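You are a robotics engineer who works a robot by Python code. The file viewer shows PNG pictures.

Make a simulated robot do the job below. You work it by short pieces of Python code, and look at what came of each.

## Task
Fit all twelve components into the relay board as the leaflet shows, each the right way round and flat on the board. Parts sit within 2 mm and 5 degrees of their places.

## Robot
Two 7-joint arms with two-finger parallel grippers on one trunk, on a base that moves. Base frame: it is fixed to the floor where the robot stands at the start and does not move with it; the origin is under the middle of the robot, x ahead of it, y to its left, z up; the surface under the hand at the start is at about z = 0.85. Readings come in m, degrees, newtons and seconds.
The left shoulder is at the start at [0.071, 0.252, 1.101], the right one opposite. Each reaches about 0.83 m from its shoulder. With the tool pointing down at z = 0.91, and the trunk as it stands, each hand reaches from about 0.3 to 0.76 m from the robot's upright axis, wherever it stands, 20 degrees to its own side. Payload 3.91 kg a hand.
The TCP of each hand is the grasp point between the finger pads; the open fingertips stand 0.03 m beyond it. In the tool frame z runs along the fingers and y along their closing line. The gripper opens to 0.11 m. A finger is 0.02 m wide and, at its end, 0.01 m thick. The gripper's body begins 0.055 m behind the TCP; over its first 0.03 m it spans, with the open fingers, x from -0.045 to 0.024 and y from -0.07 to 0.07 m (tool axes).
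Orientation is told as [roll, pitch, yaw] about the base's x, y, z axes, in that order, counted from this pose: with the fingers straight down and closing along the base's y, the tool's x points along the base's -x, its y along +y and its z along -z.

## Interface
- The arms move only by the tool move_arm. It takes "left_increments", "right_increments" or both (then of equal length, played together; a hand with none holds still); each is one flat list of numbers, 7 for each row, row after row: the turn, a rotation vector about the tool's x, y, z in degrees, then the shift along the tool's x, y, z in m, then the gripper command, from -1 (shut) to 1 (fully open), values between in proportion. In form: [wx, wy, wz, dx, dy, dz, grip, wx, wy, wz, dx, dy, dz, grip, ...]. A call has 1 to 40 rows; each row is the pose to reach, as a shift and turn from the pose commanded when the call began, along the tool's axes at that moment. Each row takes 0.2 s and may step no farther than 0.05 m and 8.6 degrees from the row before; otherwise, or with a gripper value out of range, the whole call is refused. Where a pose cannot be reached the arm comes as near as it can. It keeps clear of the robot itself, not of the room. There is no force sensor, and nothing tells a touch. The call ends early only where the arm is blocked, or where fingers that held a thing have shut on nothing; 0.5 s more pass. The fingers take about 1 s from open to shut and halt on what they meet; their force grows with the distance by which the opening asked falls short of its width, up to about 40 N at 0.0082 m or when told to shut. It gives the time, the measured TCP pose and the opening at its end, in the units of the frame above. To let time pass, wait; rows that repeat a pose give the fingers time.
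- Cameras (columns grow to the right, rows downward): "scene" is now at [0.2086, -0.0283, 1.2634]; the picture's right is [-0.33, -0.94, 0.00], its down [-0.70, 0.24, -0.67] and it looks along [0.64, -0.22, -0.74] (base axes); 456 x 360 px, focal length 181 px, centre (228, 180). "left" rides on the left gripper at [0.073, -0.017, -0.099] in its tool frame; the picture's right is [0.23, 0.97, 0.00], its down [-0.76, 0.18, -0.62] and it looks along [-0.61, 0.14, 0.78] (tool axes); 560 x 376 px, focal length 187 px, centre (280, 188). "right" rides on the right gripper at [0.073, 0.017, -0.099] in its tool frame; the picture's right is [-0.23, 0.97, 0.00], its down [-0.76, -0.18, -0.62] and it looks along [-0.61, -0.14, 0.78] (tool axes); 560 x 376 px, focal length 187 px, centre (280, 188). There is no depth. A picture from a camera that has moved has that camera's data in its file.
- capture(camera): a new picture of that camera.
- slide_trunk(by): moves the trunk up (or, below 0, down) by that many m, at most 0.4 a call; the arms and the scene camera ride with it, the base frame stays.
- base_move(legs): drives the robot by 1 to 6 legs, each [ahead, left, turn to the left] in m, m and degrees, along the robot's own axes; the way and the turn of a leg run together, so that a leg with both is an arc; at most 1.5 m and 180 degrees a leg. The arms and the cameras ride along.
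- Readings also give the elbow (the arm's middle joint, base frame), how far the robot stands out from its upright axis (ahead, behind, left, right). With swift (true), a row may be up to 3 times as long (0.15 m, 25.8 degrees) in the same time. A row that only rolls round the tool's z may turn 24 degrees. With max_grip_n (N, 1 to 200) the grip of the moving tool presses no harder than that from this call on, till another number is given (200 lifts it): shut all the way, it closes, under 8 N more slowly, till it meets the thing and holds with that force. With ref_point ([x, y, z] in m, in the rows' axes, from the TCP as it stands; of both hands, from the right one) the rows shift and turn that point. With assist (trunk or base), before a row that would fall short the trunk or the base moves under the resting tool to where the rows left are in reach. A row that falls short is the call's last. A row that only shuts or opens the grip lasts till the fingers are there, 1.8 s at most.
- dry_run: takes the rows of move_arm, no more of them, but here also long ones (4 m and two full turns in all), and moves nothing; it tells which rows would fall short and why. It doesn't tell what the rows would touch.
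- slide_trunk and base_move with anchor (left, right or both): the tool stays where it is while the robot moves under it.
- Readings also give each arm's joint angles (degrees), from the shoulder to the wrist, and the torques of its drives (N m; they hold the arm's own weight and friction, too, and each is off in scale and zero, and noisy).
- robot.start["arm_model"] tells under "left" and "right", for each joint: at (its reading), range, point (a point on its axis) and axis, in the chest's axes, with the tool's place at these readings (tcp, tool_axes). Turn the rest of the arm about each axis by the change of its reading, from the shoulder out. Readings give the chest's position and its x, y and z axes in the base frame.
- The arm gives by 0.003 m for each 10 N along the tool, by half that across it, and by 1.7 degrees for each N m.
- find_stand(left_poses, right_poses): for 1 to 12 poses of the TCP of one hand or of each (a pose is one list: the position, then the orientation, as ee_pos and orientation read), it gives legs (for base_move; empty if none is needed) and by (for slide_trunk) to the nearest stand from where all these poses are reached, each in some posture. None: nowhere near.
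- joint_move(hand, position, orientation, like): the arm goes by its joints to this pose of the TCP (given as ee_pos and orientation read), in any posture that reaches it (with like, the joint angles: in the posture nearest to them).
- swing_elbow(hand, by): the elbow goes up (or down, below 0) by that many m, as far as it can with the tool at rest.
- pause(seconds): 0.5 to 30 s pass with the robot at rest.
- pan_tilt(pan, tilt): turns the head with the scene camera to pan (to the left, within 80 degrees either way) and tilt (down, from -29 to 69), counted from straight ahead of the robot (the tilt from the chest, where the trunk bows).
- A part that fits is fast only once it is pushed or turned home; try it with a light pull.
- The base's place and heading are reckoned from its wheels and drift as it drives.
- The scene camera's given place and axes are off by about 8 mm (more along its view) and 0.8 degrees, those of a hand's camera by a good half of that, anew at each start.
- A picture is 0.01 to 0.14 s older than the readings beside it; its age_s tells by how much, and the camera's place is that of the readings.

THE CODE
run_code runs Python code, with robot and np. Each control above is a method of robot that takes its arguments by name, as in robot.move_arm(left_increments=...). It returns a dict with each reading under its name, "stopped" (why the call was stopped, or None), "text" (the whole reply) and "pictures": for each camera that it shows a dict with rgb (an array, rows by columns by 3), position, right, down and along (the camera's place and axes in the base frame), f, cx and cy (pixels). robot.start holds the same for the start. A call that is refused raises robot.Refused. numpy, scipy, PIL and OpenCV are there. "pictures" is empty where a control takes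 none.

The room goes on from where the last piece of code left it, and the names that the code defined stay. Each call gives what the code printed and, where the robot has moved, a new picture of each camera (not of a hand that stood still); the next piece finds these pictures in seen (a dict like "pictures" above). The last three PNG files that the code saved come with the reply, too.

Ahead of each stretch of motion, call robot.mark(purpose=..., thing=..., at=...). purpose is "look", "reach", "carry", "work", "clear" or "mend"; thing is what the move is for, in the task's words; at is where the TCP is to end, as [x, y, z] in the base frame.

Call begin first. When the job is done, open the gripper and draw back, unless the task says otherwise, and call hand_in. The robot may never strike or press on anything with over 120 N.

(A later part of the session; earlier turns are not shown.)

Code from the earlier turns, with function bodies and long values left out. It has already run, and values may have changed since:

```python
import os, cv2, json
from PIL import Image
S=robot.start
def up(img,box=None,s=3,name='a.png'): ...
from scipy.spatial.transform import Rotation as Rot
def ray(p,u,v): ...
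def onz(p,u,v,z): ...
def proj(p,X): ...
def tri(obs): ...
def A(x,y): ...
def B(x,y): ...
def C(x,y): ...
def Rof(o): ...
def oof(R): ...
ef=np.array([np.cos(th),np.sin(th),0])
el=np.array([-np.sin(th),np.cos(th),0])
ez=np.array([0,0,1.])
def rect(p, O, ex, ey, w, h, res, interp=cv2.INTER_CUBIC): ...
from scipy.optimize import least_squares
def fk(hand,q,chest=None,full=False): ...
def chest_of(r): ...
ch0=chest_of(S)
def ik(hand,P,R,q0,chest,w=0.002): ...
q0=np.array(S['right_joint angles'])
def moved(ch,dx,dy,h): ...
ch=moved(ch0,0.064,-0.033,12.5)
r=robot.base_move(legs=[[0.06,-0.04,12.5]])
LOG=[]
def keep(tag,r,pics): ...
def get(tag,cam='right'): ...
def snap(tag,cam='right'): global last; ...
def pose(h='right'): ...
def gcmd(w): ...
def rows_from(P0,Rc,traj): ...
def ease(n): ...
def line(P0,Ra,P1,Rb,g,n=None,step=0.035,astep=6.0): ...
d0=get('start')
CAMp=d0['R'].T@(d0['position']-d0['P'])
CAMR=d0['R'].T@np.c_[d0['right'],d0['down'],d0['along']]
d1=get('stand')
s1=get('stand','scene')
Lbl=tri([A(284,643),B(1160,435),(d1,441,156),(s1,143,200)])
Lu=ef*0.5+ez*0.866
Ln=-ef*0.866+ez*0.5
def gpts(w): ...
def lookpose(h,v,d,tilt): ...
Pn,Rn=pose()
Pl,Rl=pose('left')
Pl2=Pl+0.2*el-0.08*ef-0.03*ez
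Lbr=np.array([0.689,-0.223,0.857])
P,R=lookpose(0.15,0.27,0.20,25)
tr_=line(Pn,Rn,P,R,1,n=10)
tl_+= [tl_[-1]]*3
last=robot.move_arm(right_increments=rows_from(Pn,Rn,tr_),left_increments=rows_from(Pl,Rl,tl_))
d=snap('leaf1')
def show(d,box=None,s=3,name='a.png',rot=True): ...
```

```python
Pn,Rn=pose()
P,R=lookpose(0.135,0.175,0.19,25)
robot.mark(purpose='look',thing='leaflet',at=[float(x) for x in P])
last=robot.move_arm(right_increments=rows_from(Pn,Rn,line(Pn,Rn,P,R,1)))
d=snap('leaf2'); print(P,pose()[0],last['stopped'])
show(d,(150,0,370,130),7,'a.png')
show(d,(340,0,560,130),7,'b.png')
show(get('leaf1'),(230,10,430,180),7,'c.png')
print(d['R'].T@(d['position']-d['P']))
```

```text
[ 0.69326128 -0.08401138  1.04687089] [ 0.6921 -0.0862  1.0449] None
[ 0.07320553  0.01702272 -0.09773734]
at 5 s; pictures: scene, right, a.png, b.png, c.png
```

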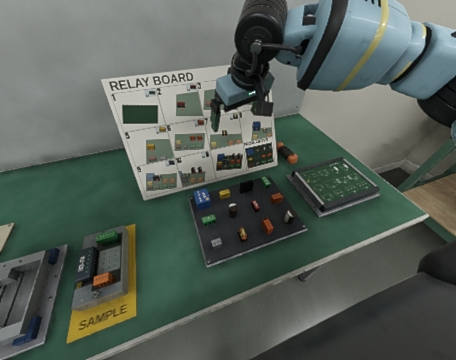

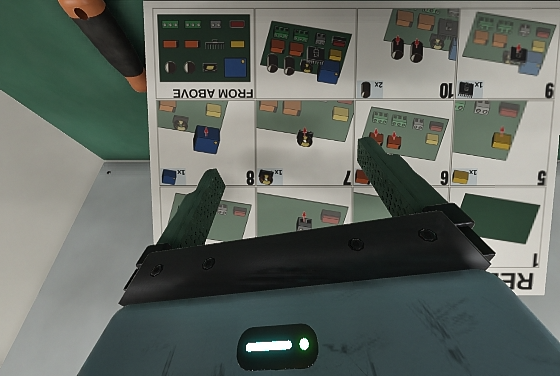

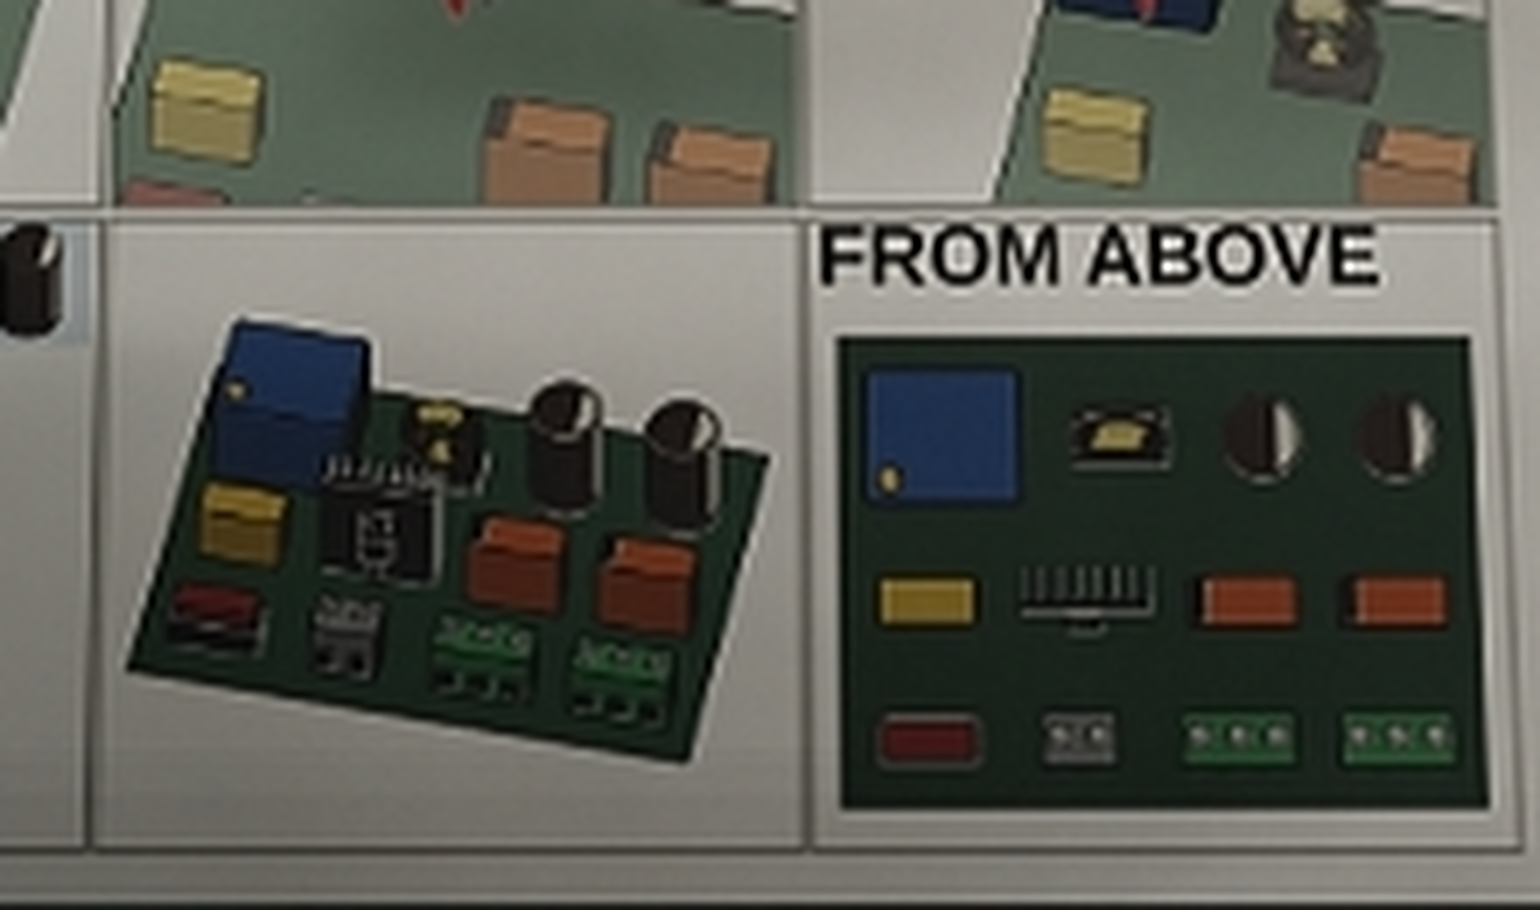

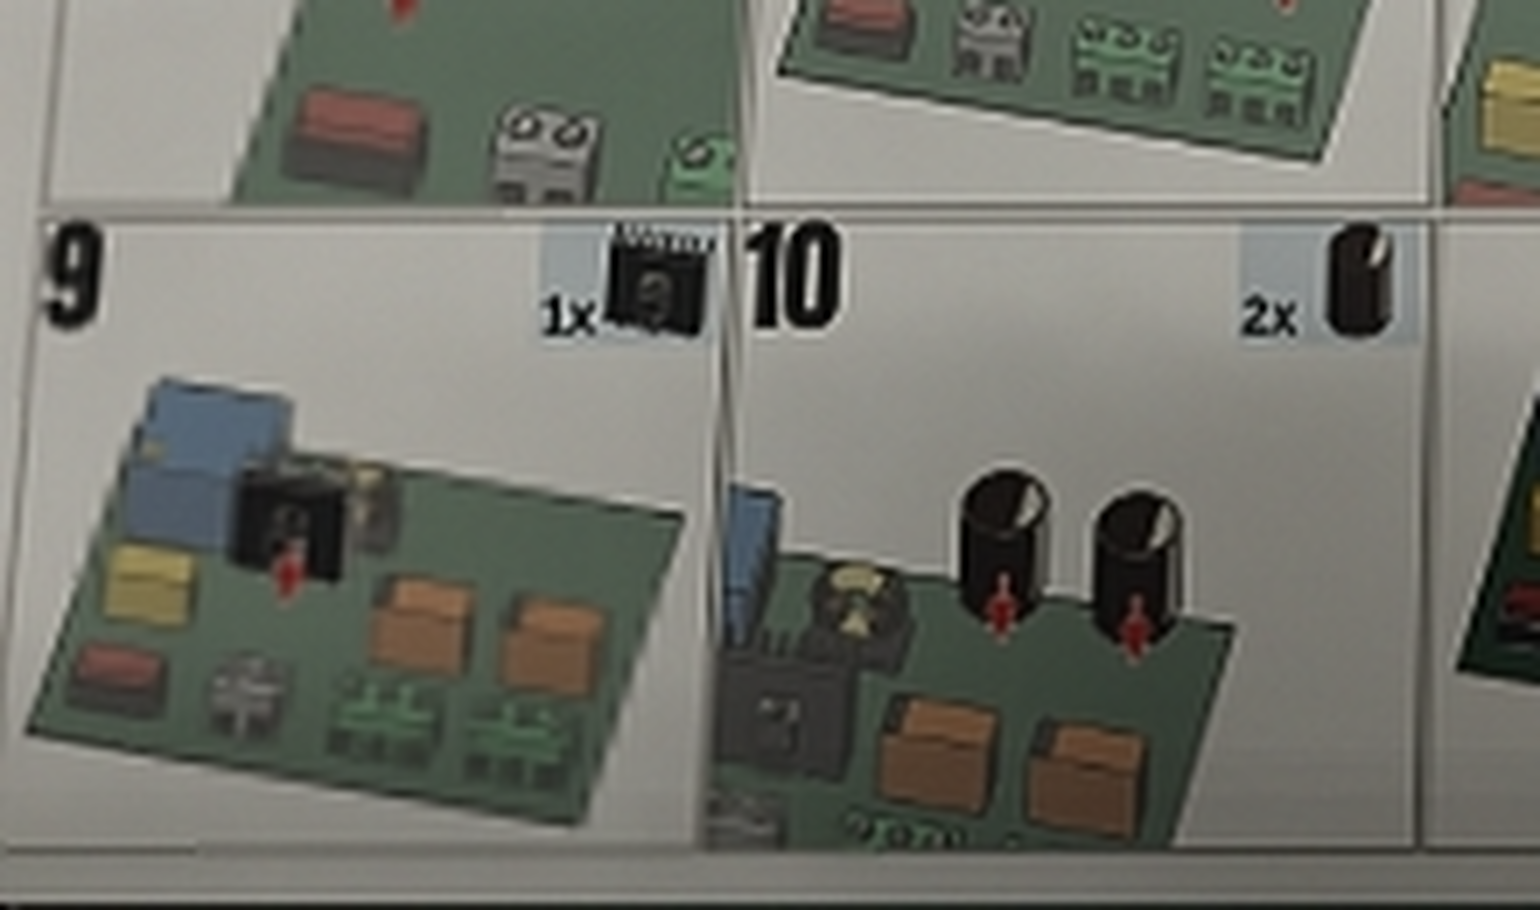

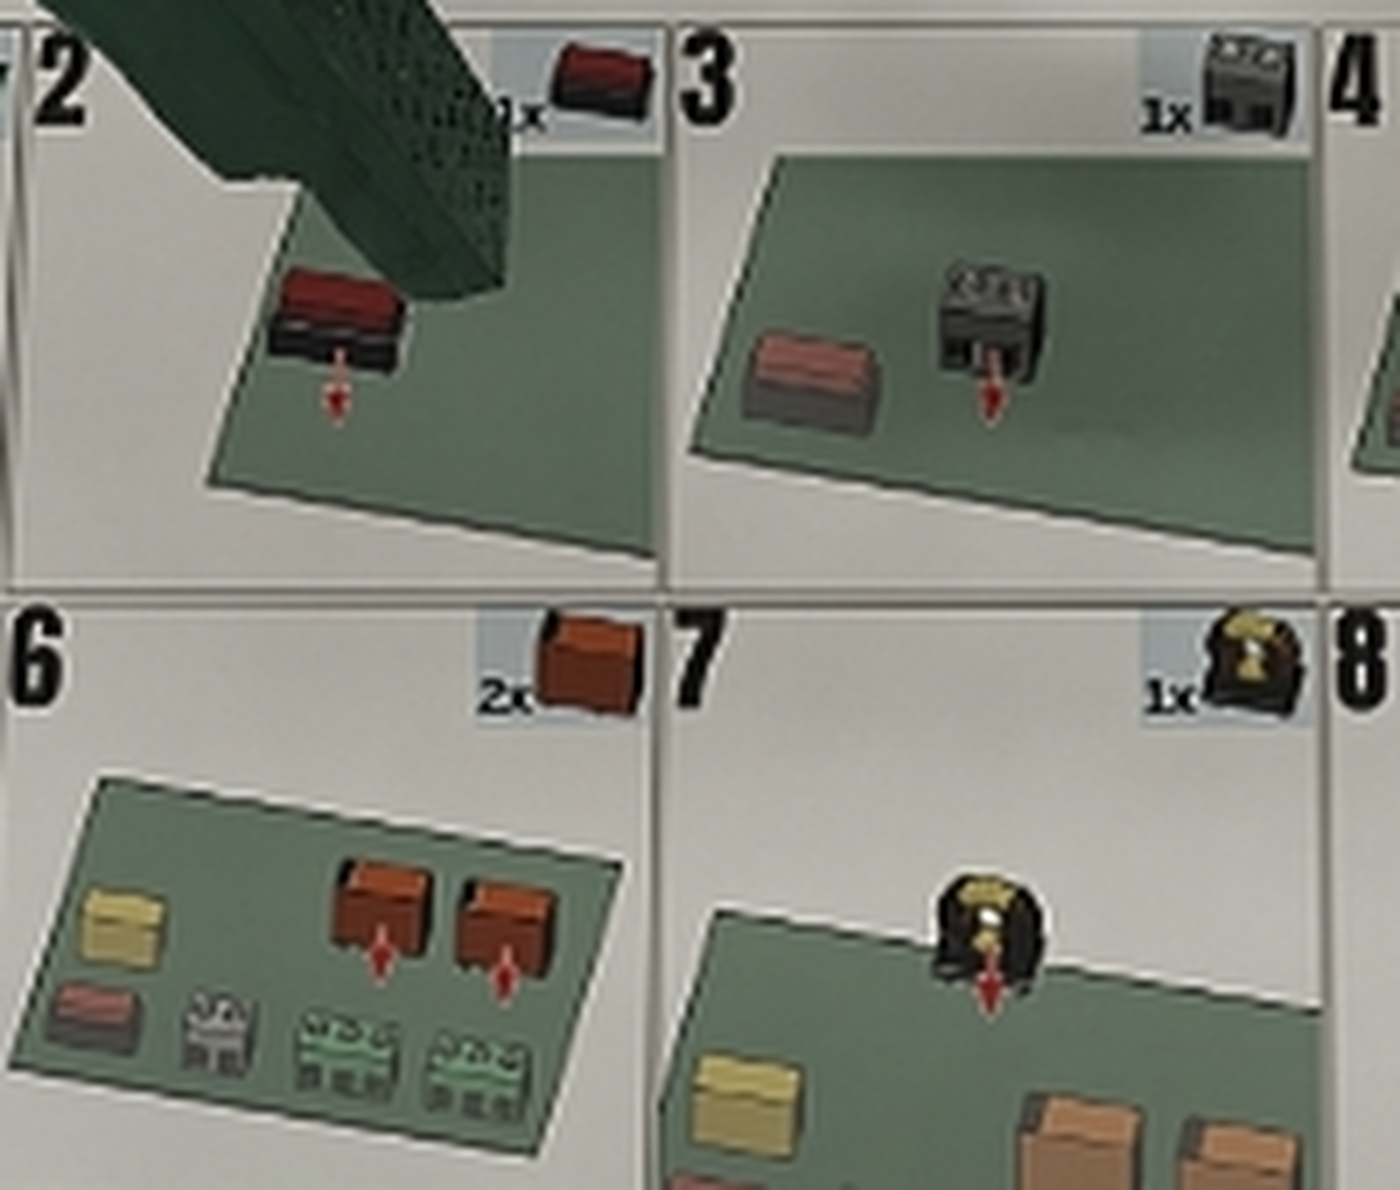

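```python
F,e=tri([B(641,458),(d1,315.5,131),C(660,385),A(718,582)]);print(F,e)
Pn,Rn=pose()
P=np.array([F[0],F[1],0.975]);R=Rof([0,0,12.5])
robot.mark(purpose='reach',thing='fuse',at=[float(F[0]),float(F[1]),0.9])
last=robot.move_arm(right_increments=rows_from(Pn,Rn,line(Pn,Rn,P,R,gcmd(0.036))))
d=snap('fuse_h'); print(P,pose()[0],last['right_orientation'],last['right_width'],last['stopped'])
show(d,(170,0,450,220),5.5,'a.png')
print(d['R'].T@(d['position']-d['P']))
```

```text
[ 0.52978345 -0.11431288  0.88614879] [array([-0.2, -0.2]), array([-0.7, -1.5]), array([ 2.1, -0.6]), array([-0.1, -1.9])]
[ 0.52978345 -0.11431288  0.975     ] [ 0.5298 -0.1134  0.9731] [-0.1, 0.0, 12.5] 0.0365 None
[ 0.07287543  0.01669766 -0.1005293 ]
at 7 s; pictures: scene, right, a.png
```

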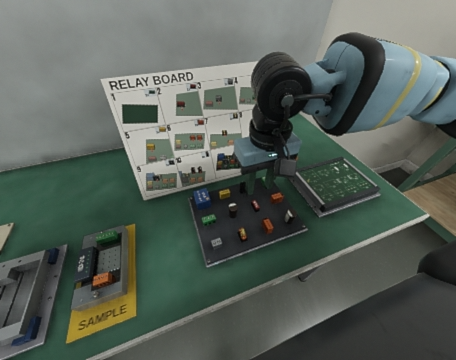

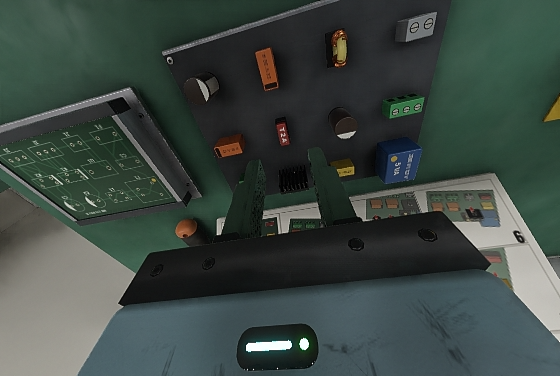

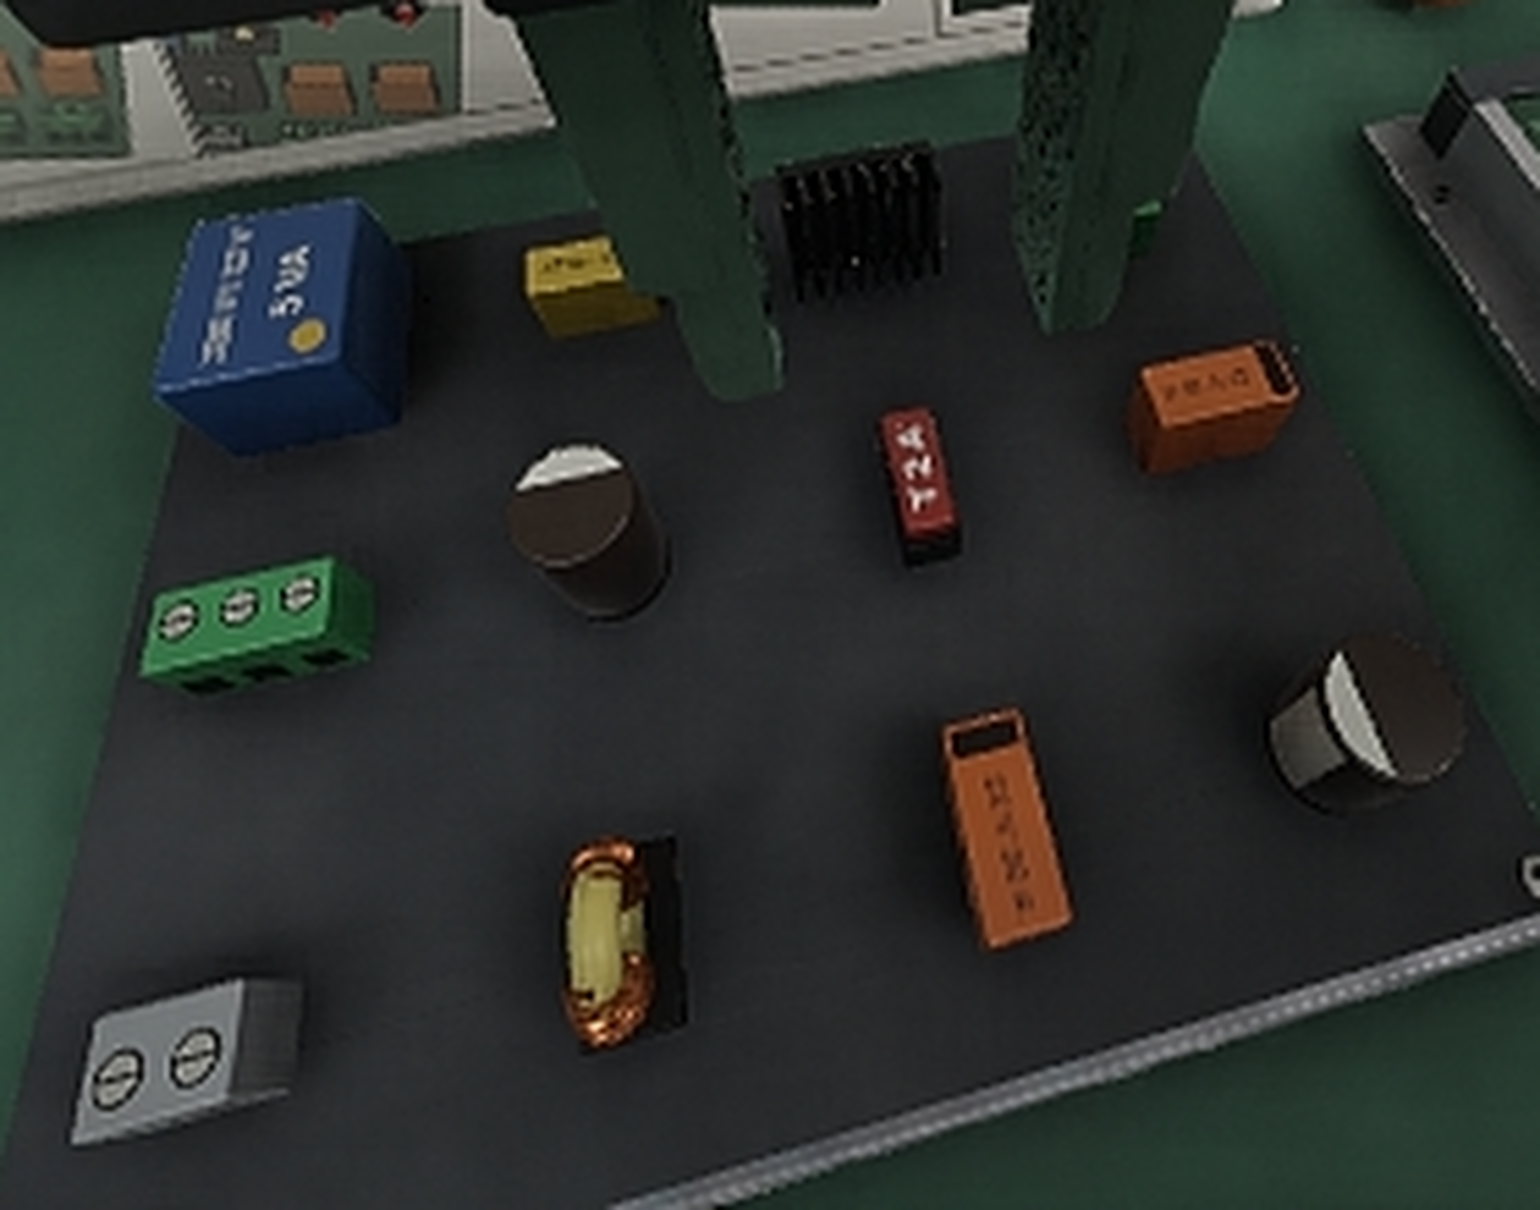

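```python
snap('fuse_h','scene'); snap('fuse_h','left'); 
np.set_printoptions(precision=4,suppress=True,linewidth=160)
for d in LOG:
    print(d['tag'],d['cam'],d['position'],d['right'],d['along'],d.get('P'), fk(d['cam'],d['q'],d['chest'])[0] if 'q' in d else '')
for f in sorted(os.listdir('pics')):
    if f.endswith('left.json'): print(f,open('pics/'+f).read()[:300])
a=snap('t1');b=snap('t2');print(a['position'],b['position'],a['P'],b['P'],np.std(a['rgb'].astype(float)-b['rgb']))
print(last['text'])
```

```text
start scene [ 0.2086 -0.0283  1.2634] [-0.3273 -0.9449  0.    ] [ 0.6377 -0.2209 -0.738 ] None 
start right [ 0.2914 -0.2131  1.2311] [ 0.226   0.9741 -0.0009] [ 0.6073 -0.1416 -0.7818] [ 0.3658 -0.2308  1.1329] [ 0.3655 -0.2316  1.133 ]
start left [0.3816 0.0566 1.2247] [-0.2273  0.9738 -0.0002] [ 0.6063  0.1414 -0.7826] [0.457  0.0733 1.1254] [0.4562 0.072  1.1255]
stand scene [ 0.2732 -0.0163  1.2632] [-0.1159 -0.9933 -0.0001] [ 0.6697 -0.0781 -0.7385] None 
stand right [ 0.3948 -0.1788  1.2323] [0.0116 0.9999 0.0001] [ 0.6237 -0.0071 -0.7817] [ 0.47   -0.1791  1.1336] [ 0.4706 -0.1802  1.1324]
stand left [0.4245 0.1029 1.225 ] [-0.432   0.9018 -0.0003] [ 0.5621  0.2691 -0.782 ] [0.4942 0.1366 1.1261] [0.4938 0.1358 1.1249]
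leaf1 right [ 0.6205 -0.0845  1.1934] [-0.2173  0.9761 -0.0004] [ 0.8726  0.1941 -0.4482] [ 0.7279 -0.0599  1.1361] [ 0.7277 -0.0612  1.1344]
leaf1 scene [ 0.2724 -0.0164  1.2638] [-0.1156 -0.9933 -0.0002] [ 0.6704 -0.0779 -0.7379] None 
leaf2 right [ 0.5852 -0.1096  1.1017] [-0.2163  0.9764 -0.0008] [ 0.8751  0.1934 -0.4436] [ 0.6921 -0.0862  1.0449] [ 0.6927 -0.0868  1.0449]
fuse_h right [ 0.455  -0.1127  1.0736] [0.011  0.9999 0.0001] [ 0.6212 -0.0067 -0.7836] [ 0.5298 -0.1134  0.9731] [ 0.5299 -0.1131  0.974 ]
fuse_h scene [ 0.2729 -0.0161  1.2627] [-0.1156 -0.9933  0.    ] [ 0.6703 -0.078  -0.738 ] None 
fuse_h left [0.303  0.2821 1.1946] [-0.4326  0.9016 -0.003 ] [ 0.5633  0.2675 -0.7817] [0.3721 0.3146 1.0961] [0.3718 0.3132 1.0961]
000_left.json {"position": [0.3816, 0.0566, 1.2247], "right": [-0.2273, 0.9738, -0.0002], "down": [0.7621, 0.178, 0.6225], "along": [0.6063, 0.1414, -0.7826], "f": 186.6, "cx": 280.0, "cy": 188.0, "age_s": 0.027}
001_left.json {"position": [0.3816, 0.0566, 1.2247], "right": [-0.2273, 0.9738, -0.0002], "down": [0.7621, 0.178, 0.6225], "along": [0.6063, 0.1414, -0.7826], "f": 186.6, "cx": 280.0, "cy": 188.0, "age_s": 0.027}
006_left.json {"position": [0.3816, 0.0566, 1.2247], "right": [-0.2273, 0.9738, -0.0002], "down": [0.7621, 0.178, 0.6225], "along": [0.6063, 0.1414, -0.7826], "f": 186.6, "cx": 280.0, "cy": 188.0, "age_s": 0.027}
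008_left.json {"position": [0.4245, 0.1029, 1.225], "right": [-0.432, 0.9018, -0.0003], "down": [0.7052, 0.338, 0.6232], "along": [0.5621, 0.2691, -0.782], "f": 186.6, "cx": 280.0, "cy": 188.0, "age_s": 0.029}
012_left.json {"position": [0.4245, 0.1029, 1.225], "right": [-0.432, 0.9018, -0.0003], "down": [0.7052, 0.338, 0.6232], "along": [0.5621, 0.2691, -0.782], "f": 186.6, "cx": 280.0, "cy": 188.0, "age_s": 0.029}
016_left.json {"position": [0.3029, 0.2819, 1.1944], "right": [-0.4324, 0.9017, -0.0025], "down": [0.7045, 0.3395, 0.6233], "along": [0.5629, 0.2677, -0.782], "f": 186.6, "cx": 280.0, "cy": 188.0, "age_s": 0.023}
019_left.json {"position": [0.303, 0.2822, 1.1944], "right": [-0.4325, 0.9016, -0.0031], "down": [0.7044, 0.34, 0.6231], "along": [0.5629, 0.2673, -0.7821], "f": 186.6, "cx": 280.0, "cy": 188.0, "age_s": 0.036}
022_left.json {"position": [0.303, 0.2821, 1.1946], "right": [-0.4326, 0.9016, -0.003], "down": [0.7041, 0.3399, 0.6236], "along": [0.5633, 0.2675, -0.7817], "f": 186.6, "cx": 280.0, "cy": 188.0, "age_s": 0.03}
024_left.json {"position": [0.303, 0.2821, 1.1946], "right": [-0.4326, 0.9016, -0.003], "down": [0.7041, 0.3399, 0.6236], "along": [0.5633, 0.2675, -0.7817], "f": 186.6, "cx": 280.0, "cy": 188.0, "age_s": 0.03}
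[ 0.455  -0.1127  1.0736] [ 0.455  -0.1127  1.0736] [ 0.5298 -0.1134  0.9731] [ 0.5298 -0.1134  0.9731] 1.2470381652793254
time: 6.8
left_ee_pos: [0.3721, 0.3146, 1.0961]
left_orientation: [0.1, 0.0, 12.5]
left_width: 0.1098
left_joint angles: [140.6, 60.7, -77.9, 123.1, -63.7, 108.8, -112.0]
left_joint torques: [11.67, -5.45, 4.83, -2.72, -0.16, -0.05, -0.03]
left_elbow: [0.1907, 0.5372, 1.1745]
right_ee_pos: [0.5298, -0.1134, 0.9731]
right_orientation: [-0.1, 0.0, 12.5]
right_width: 0.0365
right_joint angles: [130.3, 44.6, -91.1, 118.1, -80.3, 92.0, -106.5]
right_joint torques: [13.72, -1.95, 8.06, -0.47, 0.31, -0.04, -0.09]
right_elbow: [0.4802, -0.4175, 1.1463]
right joints allow a turn about the tool's z of: [280.0, -60.0]
trunk travel left (down, up): [-0.366, 0.149]
robot x, y, heading: [0.0627, -0.0337, 12.5]
stands out: [0.486, 0.302, 0.597, 0.528]
chest position: [0.1146, -0.0225, 1.111]
chest axes: [[0.8481, 0.1875, -0.4956], [-0.2159, 0.9764, 0.0], [0.4839, 0.107, 0.8685]]
head pan, tilt: [-19.1, 47.6]
at 7 s; pictures: none, as the robot has not moved
```

```python
def zoom(d,box,s=12,name='a.png',gamma=1.0,lines=None,pts=None,grid=10,ret=False):
    x0,y0,x1,y1=box
    img=d['rgb'][y0:y1,x0:x1].astype(np.float32)/255
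    im=cv2.resize(img,None,fx=s,fy=s,interpolation=cv2.INTER_CUBIC)
    im=(np.clip(im,0,1)**gamma*255).astype(np.uint8).copy()
    if grid:
        for x in range((x0//grid+1)*grid,x1,grid):
            cv2.line(im,((x-x0)*s,0),((x-x0)*s,8),(255,255,0),1); cv2.putText(im,str(x),((x-x0)*s-14,22),0,0.45,(255,255,0),1)
        for y in range((y0//grid+1)*grid,y1,grid):
            cv2.line(im,(0,(y-y0)*s),(8,(y-y0)*s),(255,255,0),1); cv2.putText(im,str(y),(10,(y-y0)*s+5),0,0.45,(255,255,0),1)
    tf=lambda p:tuple(int(round(v*16)) for v in ((p[0]-x0)*s-.5,(p[1]-y0)*s-.5))
    for l in (lines or []):
        cv2.line(im,tf(l[0]),tf(l[1]),l[2] if len(l)>2 else (0,255,255),1,cv2.LINE_AA,4)
    for p in (pts if pts is not None else []):
        cv2.circle(im,tf(p),40,(255,0,255),1,cv2.LINE_AA,4)
    if ret: return im
    Image.fromarray(im).save(name)
zoom(get('leaf1'),(335,120,425,210),12,'a.png',0.6)
zoom(get('leaf1'),(160,155,250,245),12,'b.png',0.6)
zoom(get('fuse_h'),(220,105,350,205),11,'c.png',0.6)
```

```text
at 7 s; pictures: a.png, b.png, c.png
```

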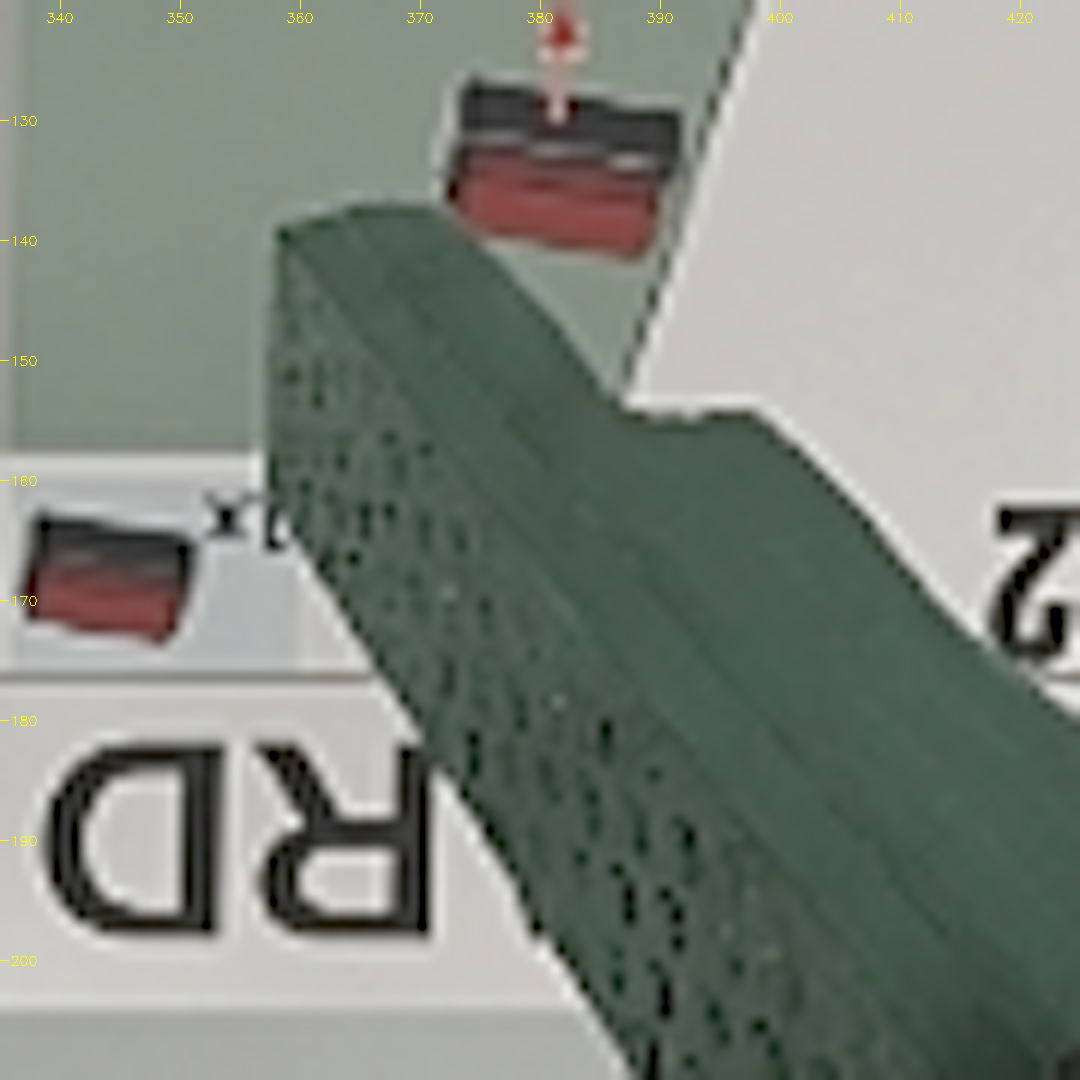

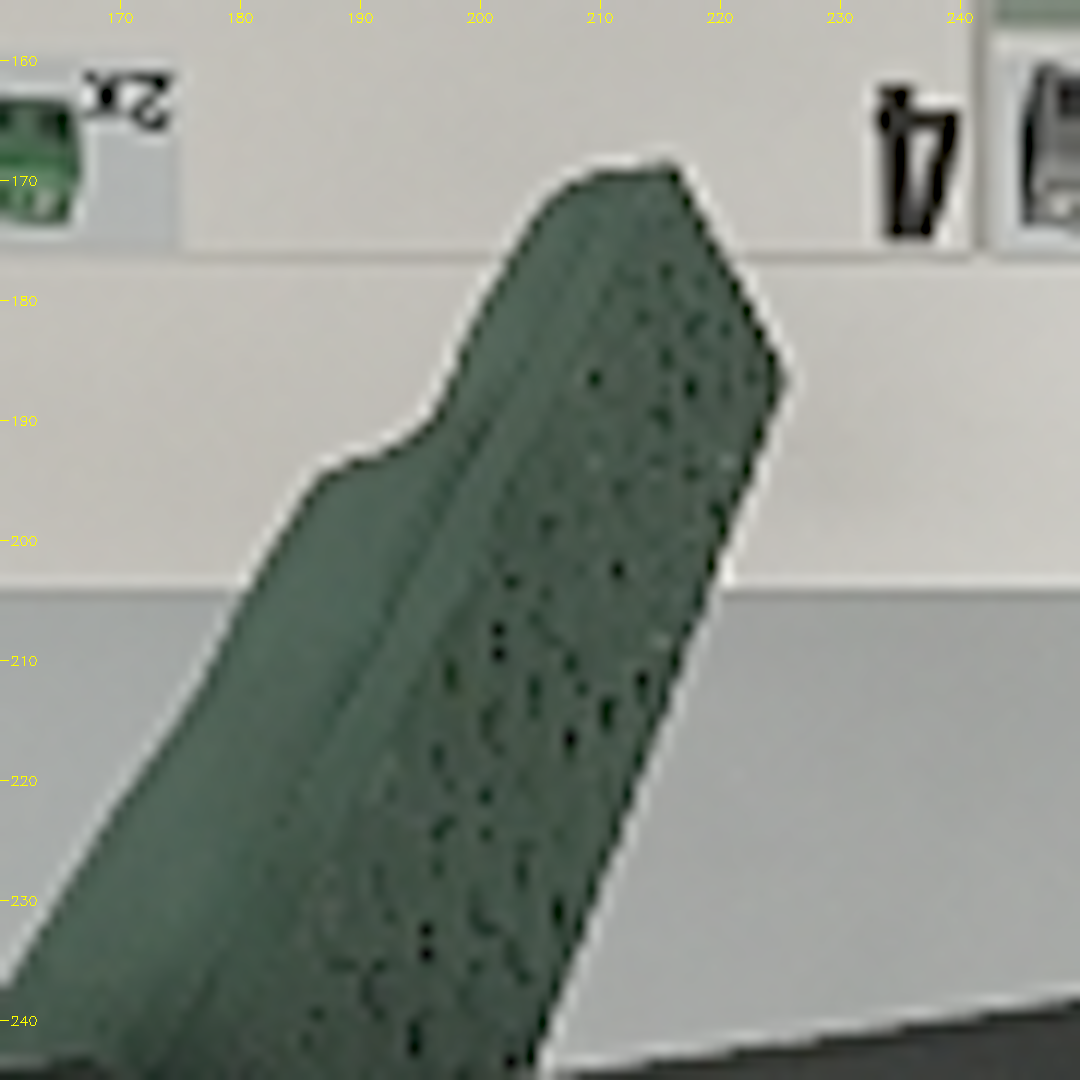

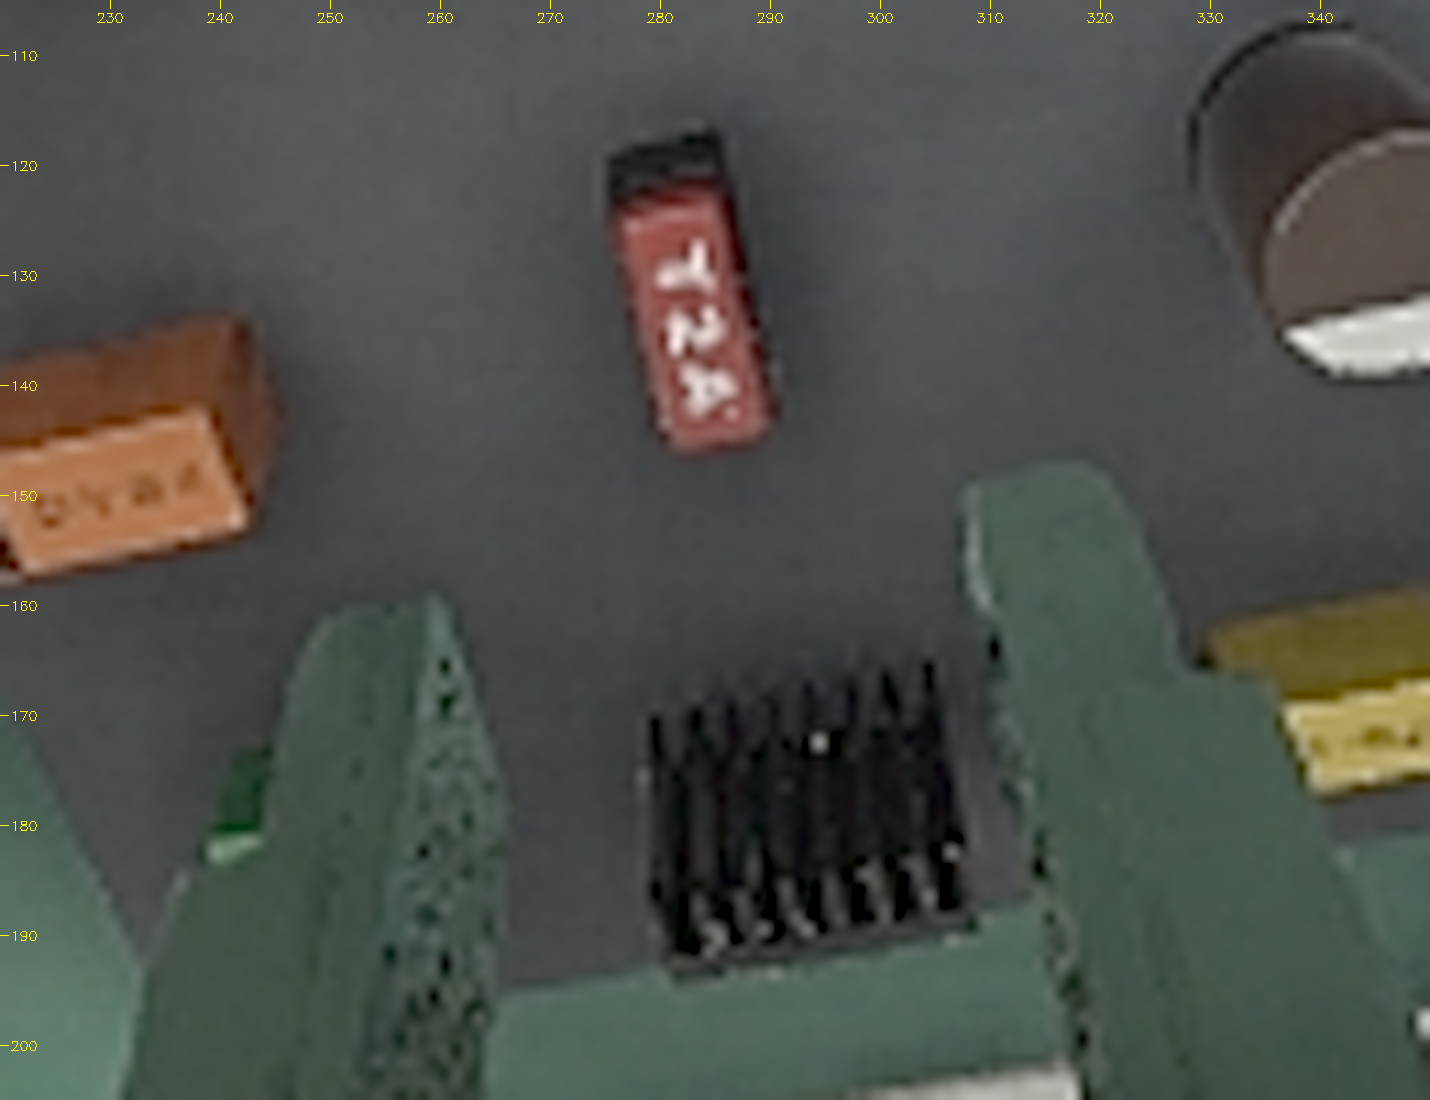

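```python
def orth(M):
    u,_,vt=np.linalg.svd(M); return u@vt
def Rrep(d): return orth(np.c_[d['right'],d['down'],d['along']])
def nominal():
    seenp={}
    for d in LOG:
        if d['cam']=='right': seenp[tuple(d['position'])]=d
    ds=list(seenp.values())
    return np.mean([d['R'].T@(d['position']-d['P']) for d in ds],0),orth(np.mean([d['R'].T@Rrep(d) for d in ds],0)),len(ds)
print(nominal())
CAMp=np.array([0.0734,0.017,-0.0988]); CAMR=nominal()[1]
CAL=np.zeros(8)  # dp in tool (3), rotvec in camera (3), df, k1
def tool(d):
    R=Rrep(d)@CAMR.T; return d['position']-R@CAMp,R
def camtool(cal=None):
    cal=CAL if cal is None else cal
    return CAMp+cal[:3],CAMR@Rot.from_rotvec(cal[3:6]).as_matrix()
def cam(d,cal=None):
    P,R=tool(d); p,r=camtool(cal); return P+R@p,R@r
def pj(c,X,cal=None):
    cal=CAL if cal is None else cal
    Y=(np.asarray(X,float)-c[0])@c[1]; xy=Y[...,:2]/Y[...,2:3]
    xy=xy*(1+cal[7]*(xy**2).sum(-1,keepdims=True))
    return xy*(186.6+cal[6])+[280,188]
def ry(c,uv):
    xy0=(np.asarray(uv,float)-[280,188])/(186.6+CAL[6]); xy=xy0
    for _ in range(5): xy=xy0/(1+CAL[7]*(xy**2).sum(-1,keepdims=True))
    v=np.concatenate([xy,np.ones_like(xy[...,:1])],-1)@c[1].T
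    return v/np.linalg.norm(v,axis=-1,keepdims=True)
def hit(c,uv,z):
    v=ry(c,uv); return c[0]+v*((z-c[0][2])/v[...,2:3])
def tri2(obs):
    A_=np.zeros((3,3));b=np.zeros(3)
    for c,uv in obs:
        v=ry(c,uv);M=np.eye(3)-np.outer(v,v);A_+=M;b+=M@c[0]
    X=np.linalg.solve(A_,b); return X,[np.round(pj(c,X)-uv,2) for c,uv in obs]
def gmask(w,pad=3):
    m=np.zeros((376,560),np.uint8); c=camtool()
    for s in(-1,1):
        for pts in ([[x,s*(w/2+y),z] for x in(-.0105,.0105) for y in(0,.0105) for z in(.03,0.)],[[x,s*(w/2+y),z] for x in(-.012,.012) for y,z in((0,.008),(.016,.008),(0,-.06),(.026,-.06))]):
            cv2.fillConvexPoly(m,cv2.convexHull(pj(c,pts).astype(np.int32)),1)
    cv2.fillPoly(m,[np.array([[140,250],[440,208],[470,205],[500,255],[492,275],[560,350],[560,376],[75,376],[115,300]])],1)
    return cv2.dilate(m,np.ones((2*pad+1,2*pad+1),np.uint8))>0
def gray(d):
    if 'g' not in d: d['g']=cv2.cvtColor(np.ascontiguousarray(d['rgb']),cv2.COLOR_RGB2GRAY).astype(np.float32)
    return d['g']
def samp(img,uv,interp=cv2.INTER_CUBIC):
    uv=(uv-0.5).astype(np.float32); return cv2.remap(img,uv[...,0],uv[...,1],interp,borderMode=cv2.BORDER_REPLICATE)
def valid(d,uv):
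    if 'm' not in d: d['m']=gmask(d['w'])
    u=uv[...,0];v=uv[...,1]; ok=(u>1)&(u<559)&(v>1)&(v<375)
    return ok&~d['m'][np.clip(v.astype(int),0,375),np.clip(u.astype(int),0,559)]
def grid(X,a,b,h,res):
    t=np.arange(-h,h+1)*res; return X+t[None,:,None]*a+t[:,None,None]*b
def subpk(r):
    y,x=np.unravel_index(r.argmax(),r.shape)
    if not(0<y<r.shape[0]-1 and 0<x<r.shape[1]-1): return None
    q=r[y-1:y+2,x-1:x+2].astype(float)
    g=np.array([q[1,2]-q[1,0],q[2,1]-q[0,1]])/2; H=np.array([[q[1,2]+q[1,0]-2*q[1,1],(q[2,2]+q[0,0]-q[0,2]-q[2,0])/4],[0,q[2,1]+q[0,1]-2*q[1,1]]]);H[1,0]=H[0,1]
    if np.linalg.det(H)<=0: return None
    o=-np.linalg.solve(H,g)
    if np.abs(o).max()>1.5: return None
    return np.array([x,y])+o-(np.array(r.shape[::-1])-1)/2,r[y,x]
def match(X,a,b,ds,half=0.012,srch=0.005,res=0.0005,thr=0.8,cams=None):
    h=int(half/res);s=int(srch/res);V=[]
    for i,d in enumerate(ds):
        c=cam(d) if cams is None else cams[i]
        if (X-c[0])@c[1][:,2]<0.03: continue
        uv=pj(c,grid(X,a,b,h+s,res))
        if not valid(d,uv[s:-s,s:-s]).all(): continue
        J=np.c_[uv[h+s,h+s+1]-uv[h+s,h+s],uv[h+s+1,h+s]-uv[h+s,h+s]]; sv=np.linalg.svd(J)[1]
        V.append((np.sqrt(sv.prod()),i,c,samp(gray(d),uv)))
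    if len(V)<2: return []
    V.sort(key=lambda v:-v[0]); out=[(V[0][1],pj(V[0][2],X))]
    for sc_,i,c,im in V[1:]:
        sg=0.45*np.sqrt(max(1/sc_**2-1/V[0][0]**2,0.01)); bl_=0.5/sc_
        T=cv2.GaussianBlur(V[0][3],(0,0),np.hypot(sg,bl_))[s:-s,s:-s]
        pk=subpk(cv2.matchTemplate(cv2.GaussianBlur(im,(0,0),bl_),T,cv2.TM_CCOEFF_NORMED))
        if pk and pk[1]>thr: out.append((i,pj(c,X+res*(pk[0][0]*a+pk[0][1]*b))))
    return out if len(out)>1 else []
FING=[(0.1099,1,1,(358.1,139.0)),(0.1099,-1,1,(357.2,161.0)),(0.1099,1,-1,(216.3,168.3)),(0.1099,-1,-1,(225.8,186.5)),(0.0365,1,1,(307.8,149.0)),(0.0365,1,-1,(259.8,159.0)),(0.0365,-1,-1,(266.2,177.7))]
def fres(cal,fx=0.01,fz=0.03,fy=0.0):
    c=camtool(cal); return np.concatenate([pj(c,[sx*fx,sy*(w/2+fy),fz],cal)-uv for w,sx,sy,uv in FING])
s=least_squares(lambda x:np.r_[fres(np.r_[x[:6],0,0],x[6],0.03,x[7])/0.3,x[:3]/0.004,x[3:6]/0.006],np.r_[np.zeros(6),0.01,0],x_scale=0.001)
print(s.x,s.fun[:14]*.3); CAL[:6]=s.x[:6]
l1,l2,st,s0,fh=[get(t) for t in('leaf1','leaf2','stand','start','fuse_h')]
print(tri2([(cam(l1),(142.5,204.2)),(cam(st),(142.5,204.2))])[0] if 0 else '')
print('leaf tl',tri2([(cam(l1),(523.7,204.5)),(cam(l2),(544.5,295))]))
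print('leaf br',tri2([(cam(l2),(143,1)),(cam(st),(264.5,188)),(cam(fh),(217,218)),(cam(s0),(308.2,213))]))
print('leaf bl',tri2([(cam(st),(441,156)),(cam(fh),(493,173.5)),(cam(s0),(480,158.7))]))
print('fuse',tri2([(cam(st),(315.5,131)),(cam(fh),(283.3,134.8)),(cam(s0),(350.3,164.5))]))
print('dot',tri2([(cam(fh),(153,180.5)),(cam(s0),(282.8,197.2))]))
```

```text
(array([ 0.0736,  0.0168, -0.0987]), array([[-0.2256, -0.762 , -0.607 ],
       [ 0.9742, -0.1769, -0.1401],
       [-0.0006, -0.623 ,  0.7822]]), 5)
[ 0.0038 -0.0041  0.0004  0.0008  0.0004  0.0002  0.0094  0.0006] [-0.1105 -0.2046  0.1198 -0.1305  0.0369 -0.1545 -0.1006 -0.4513 -0.0371  0.2023 -0.0156  0.1433  0.0945  0.5828]

leaf tl (array([0.7507, 0.2196, 1.1143]), [array([-0.48,  0.02]), array([0.52, 0.1 ])])
leaf br (array([ 0.6931, -0.228 ,  0.8518]), [array([ 0.98, -1.75]), array([-0.34, -0.32]), array([0.75, 0.27]), array([-0.34,  0.72])])
leaf bl (array([0.6066, 0.1884, 0.8476]), [array([ 0.72, -0.42]), array([-1.15, -0.37]), array([0.  , 0.61])])
fuse (array([ 0.5341, -0.1147,  0.8745]), [array([0.17, 0.08]), array([-0.1 , -0.15]), array([-0.11,  0.01])])
dot (array([ 0.5897, -0.2802,  0.8809]), [array([ 0.08, -0.4 ]), array([0.  , 0.21])])
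at 7 s; pictures: none, as the robot has not moved
```

```python
def seeds(d,O,n,inside,nmax=60,md=10):
    g=gray(d); pts=cv2.goodFeaturesToTrack(g,600,0.02,md,blockSize=7)[:,0]+0.5
    c=cam(d); v=ry(c,pts); X=c[0]+v*(((O-c[0])@n)/(v@n))[:,None]
    ok=valid(d,pts)&np.array([inside(x) for x in X]); return X[ok][:nmax]
Lb=np.array([0.6931,-0.228,0.8518]);La=np.array([0.6066,0.1884,0.8476]);Lt=np.array([0.7507,0.2196,1.1143])
la=(La-Lb)/np.linalg.norm(La-Lb); Ln=np.cross(Lt-La,la);Ln/=np.linalg.norm(Ln);Lu=np.cross(la,Ln);print(Ln,Lu)
ins=lambda x:0.005<(x-Lb)@la<0.415 and 0.005<(x-Lb)@Lu<0.29
FE=[[x,la,Lu,0.014] for x in seeds(l2,Lb,Ln,ins,70,14)]+[[x,la,Lu,0.014] for x in seeds(l1,Lb,Ln,ins,20,20)]
cb=np.array([0.595,-0.365,0.881])
FE+=[[x,ef,el,0.012] for x in seeds(fh,cb,ez,lambda x:abs((x-cb)@ef)<0.05 and abs((x-cb)@el)<0.07,25,9)]
for uv,z in [((283.3,134.8),.875),((266,68),.888),((421,27),.88),((405,108),.878),((403,166),.892),((229,150),.888),((346,130),.895),((340,48),.888)]:
    FE.append([hit(cam(fh),uv,z),ef,el,0.007])
DS=[s0,st,l1,l2,fh]
def ba(tracks,DS,free_f=False,sig=(0.0002,0.0005),verbose=True):
    global CAL
    n=len(DS); ii=np.array([i for t in tracks for i,_ in t]); jj=np.array([j for j,t in enumerate(tracks) for _ in t]); UV=np.array([uv for t in tracks for _,uv in t])
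    TP=[tool(d) for d in DS]
    def parts(x):
        cal=x[:8]; p,r=camtool(cal); e=x[10:].reshape(n,6)
        Cp=np.array([P+R@p for P,R in TP])+e[:,:3]; CR=Rot.from_rotvec(e[:,3:]).as_matrix()@np.array([R@r for P,R in TP])
        xy0=(UV-[280,188])/(186.6+cal[6]);xy=xy0
        for _ in range(4): xy=xy0/(1+cal[7]*(xy**2).sum(-1,keepdims=True))
        v=np.einsum('nij,nj->ni',CR[ii],np.c_[xy,np.ones(len(xy))]); v/=np.linalg.norm(v,axis=1)[:,None]
        M0=np.eye(3)-v[:,:,None]*v[:,None,:]; w=np.ones(len(ii))
        for _ in range(2):
            M=M0*w[:,None,None]
            A_=np.zeros((len(tracks),3,3));b=np.zeros((len(tracks),3));np.add.at(A_,jj,M);np.add.at(b,jj,np.einsum('nij,nj->ni',M,Cp[ii]))
            X=np.linalg.solve(A_,b[...,None])[...,0]; w=1/((X[jj]-Cp[ii])**2).sum(1)
        Y=np.einsum('ni,nij->nj',X[jj]-Cp[ii],CR[ii]); xy=Y[:,:2]/Y[:,2:]; xy=xy*(1+cal[7]*(xy**2).sum(-1,keepdims=True))
        return X,xy*(186.6+cal[6])+[280,188]-UV,e
    def f(x):
        X,r,e=parts(x); r=r.ravel()/0.15; r=np.sign(r)*np.sqrt(4*np.log1p(r**2/4))
        return np.r_[r,fres(x[:8],x[8],0.03,x[9])/0.3,x[:3]/0.005,x[3:6]/0.008,x[6]/(3 if free_f else 0.01),x[7]/(0.02 if free_f else 1e-5),(x[9])/0.0005,e[:,:3].ravel()/sig[0],e[:,3:].ravel()/sig[1]]
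    s=least_squares(f,np.r_[CAL,0.0095,0.0003,np.zeros(6*n)],x_scale='jac')
    X,r,e=parts(s.x); sd=np.sqrt(np.diag(np.linalg.inv(s.jac.T@s.jac)))
    if verbose: print('cal',s.x[:10],'\n sd',sd[:10],'\n med',np.median(np.abs(r)),'n',len(r),'cost',s.cost,'fing',fres(s.x[:8],s.x[8],.03,s.x[9]).std(),'\n e',(e*1000).std(0))
    CAL=s.x[:8].copy(); return X,r,e
for it in range(3):
    T_=[(k,match(f[0],f[1],f[2],DS,half=f[3])) for k,f in enumerate(FE)]; T_=[t for t in T_ if t[1]]
    if it==2: ba([t[1] for t in T_],DS,True)
    X,r,e=ba([t[1] for t in T_],DS)
    for (k,_),x in zip(T_,X):
        if np.linalg.norm(x-FE[k][0])<0.015: FE[k][0]=x
print(e*1000)
for k,t in T_:
    if FE[k][1] is ef: print(FE[k][0],len(t))
```

```text
[-0.8579 -0.1733  0.4838] [0.4719 0.1069 0.8751]
cal [ 0.0039 -0.0042  0.0009 -0.0011  0.0016  0.0003  0.     -0.      0.0094  0.0005] 
 sd [0.0003 0.0002 0.0005 0.0013 0.0012 0.0011 0.01   0.     0.0001 0.0002] 
 med 0.016460782194272383 n 177 cost 42.951724493812094 fing 0.23307512218938126 
 e [0.1982 0.14   0.2454 0.396  0.61   0.5492]
cal [ 0.0039 -0.0043  0.0008 -0.0007  0.002   0.0008 -0.0001 -0.      0.0094  0.0005] 
 sd [0.0003 0.0002 0.0005 0.0013 0.0011 0.0011 0.01   0.     0.0001 0.0002] 
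 med 0.017109583293446917 n 180 cost 44.91694240540979 fing 0.23189868089815954 
 e [0.2204 0.1311 0.2439 0.4441 0.6153 0.5182]
cal [ 0.0035 -0.0042  0.0013 -0.0005  0.001   0.0004 -0.3415 -0.001   0.0094  0.0004] 
 sd [0.0006 0.0002 0.0008 0.0013 0.0016 0.0012 0.59   0.0008 0.0001 0.0002] 
 med 0.01605083359086734 n 179 cost 44.42798716789166 fing 0.23777500747826247 
 e [0.237  0.1155 0.2286 0.375  0.635  0.5097]
cal [ 0.0039 -0.0043  0.0008 -0.0007  0.0019  0.0008 -0.0001 -0.      0.0094  0.0005] 
 sd [0.0003 0.0002 0.0005 0.0013 0.0011 0.0011 0.01   0.     0.0001 0.0002] 
 med 0.015104463813372604 n 179 cost 45.3435392510787 fing 0.2311363165521284 
 e [0.2267 0.1334 0.2418 0.4402 0.6258 0.5045]
[[ 0.1046 -0.136   0.3136  0.6457 -0.8189 -0.8451]
 [-0.3304 -0.055  -0.3232 -0.0487  1.0536 -0.0236]
 [ 0.2124 -0.1267 -0.2368 -0.4169 -0.2071 -0.0269]
 [-0.2075  0.1802  0.1629  0.2373  0.1199  0.081 ]
 [ 0.2209  0.1375  0.0834 -0.5691 -0.3597  0.7426]]
[ 0.6154 -0.3812  0.8803] 2
[ 0.587  -0.4071  0.8802] 3
[ 0.5854 -0.3866  0.8802] 3
[ 0.5599 -0.4204  0.88  ] 2
[ 0.5851 -0.4222  0.8801] 2
[ 0.6246 -0.418   0.8802] 3
[ 0.5965 -0.4029  0.8802] 3
[ 0.578  -0.3678  0.8803] 3
[ 0.5434 -0.3493  0.8807] 2
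[ 0.634  -0.3778  0.8802] 2
[ 0.5855 -0.3566  0.8802] 3
[ 0.5724 -0.3264  0.8802] 3
[ 0.6418 -0.4132  0.8803] 2
[ 0.5355 -0.3163  0.8805] 3
[ 0.6495 -0.3781  0.8809] 2
[ 0.6179 -0.331   0.8799] 2
[ 0.6096 -0.3446  0.8792] 2
[ 0.5649 -0.344   0.8798] 3
[ 0.589  -0.2987  0.8807] 3
[ 0.6484 -0.4031  0.8801] 2
[ 0.61   -0.3073  0.881 ] 2
[ 0.5518 -0.3714  0.8805] 2
[ 0.5704 -0.3095  0.8797] 3
[ 0.5459 -0.3341  0.8808] 3
[ 0.5628 -0.4108  0.8801] 2
[ 0.5324 -0.1143  0.8821] 2
[ 0.471  -0.1293  0.8847] 3
[ 0.4461 -0.0076  0.8816] 3
[0.5063 0.0051 0.8809] 2
[ 0.5458 -0.1729  0.8892] 3
[ 0.5188 -0.0566  0.9046] 2
[ 0.4585 -0.0678  0.8818] 2
at 7 s; pictures: none, as the robot has not moved
```

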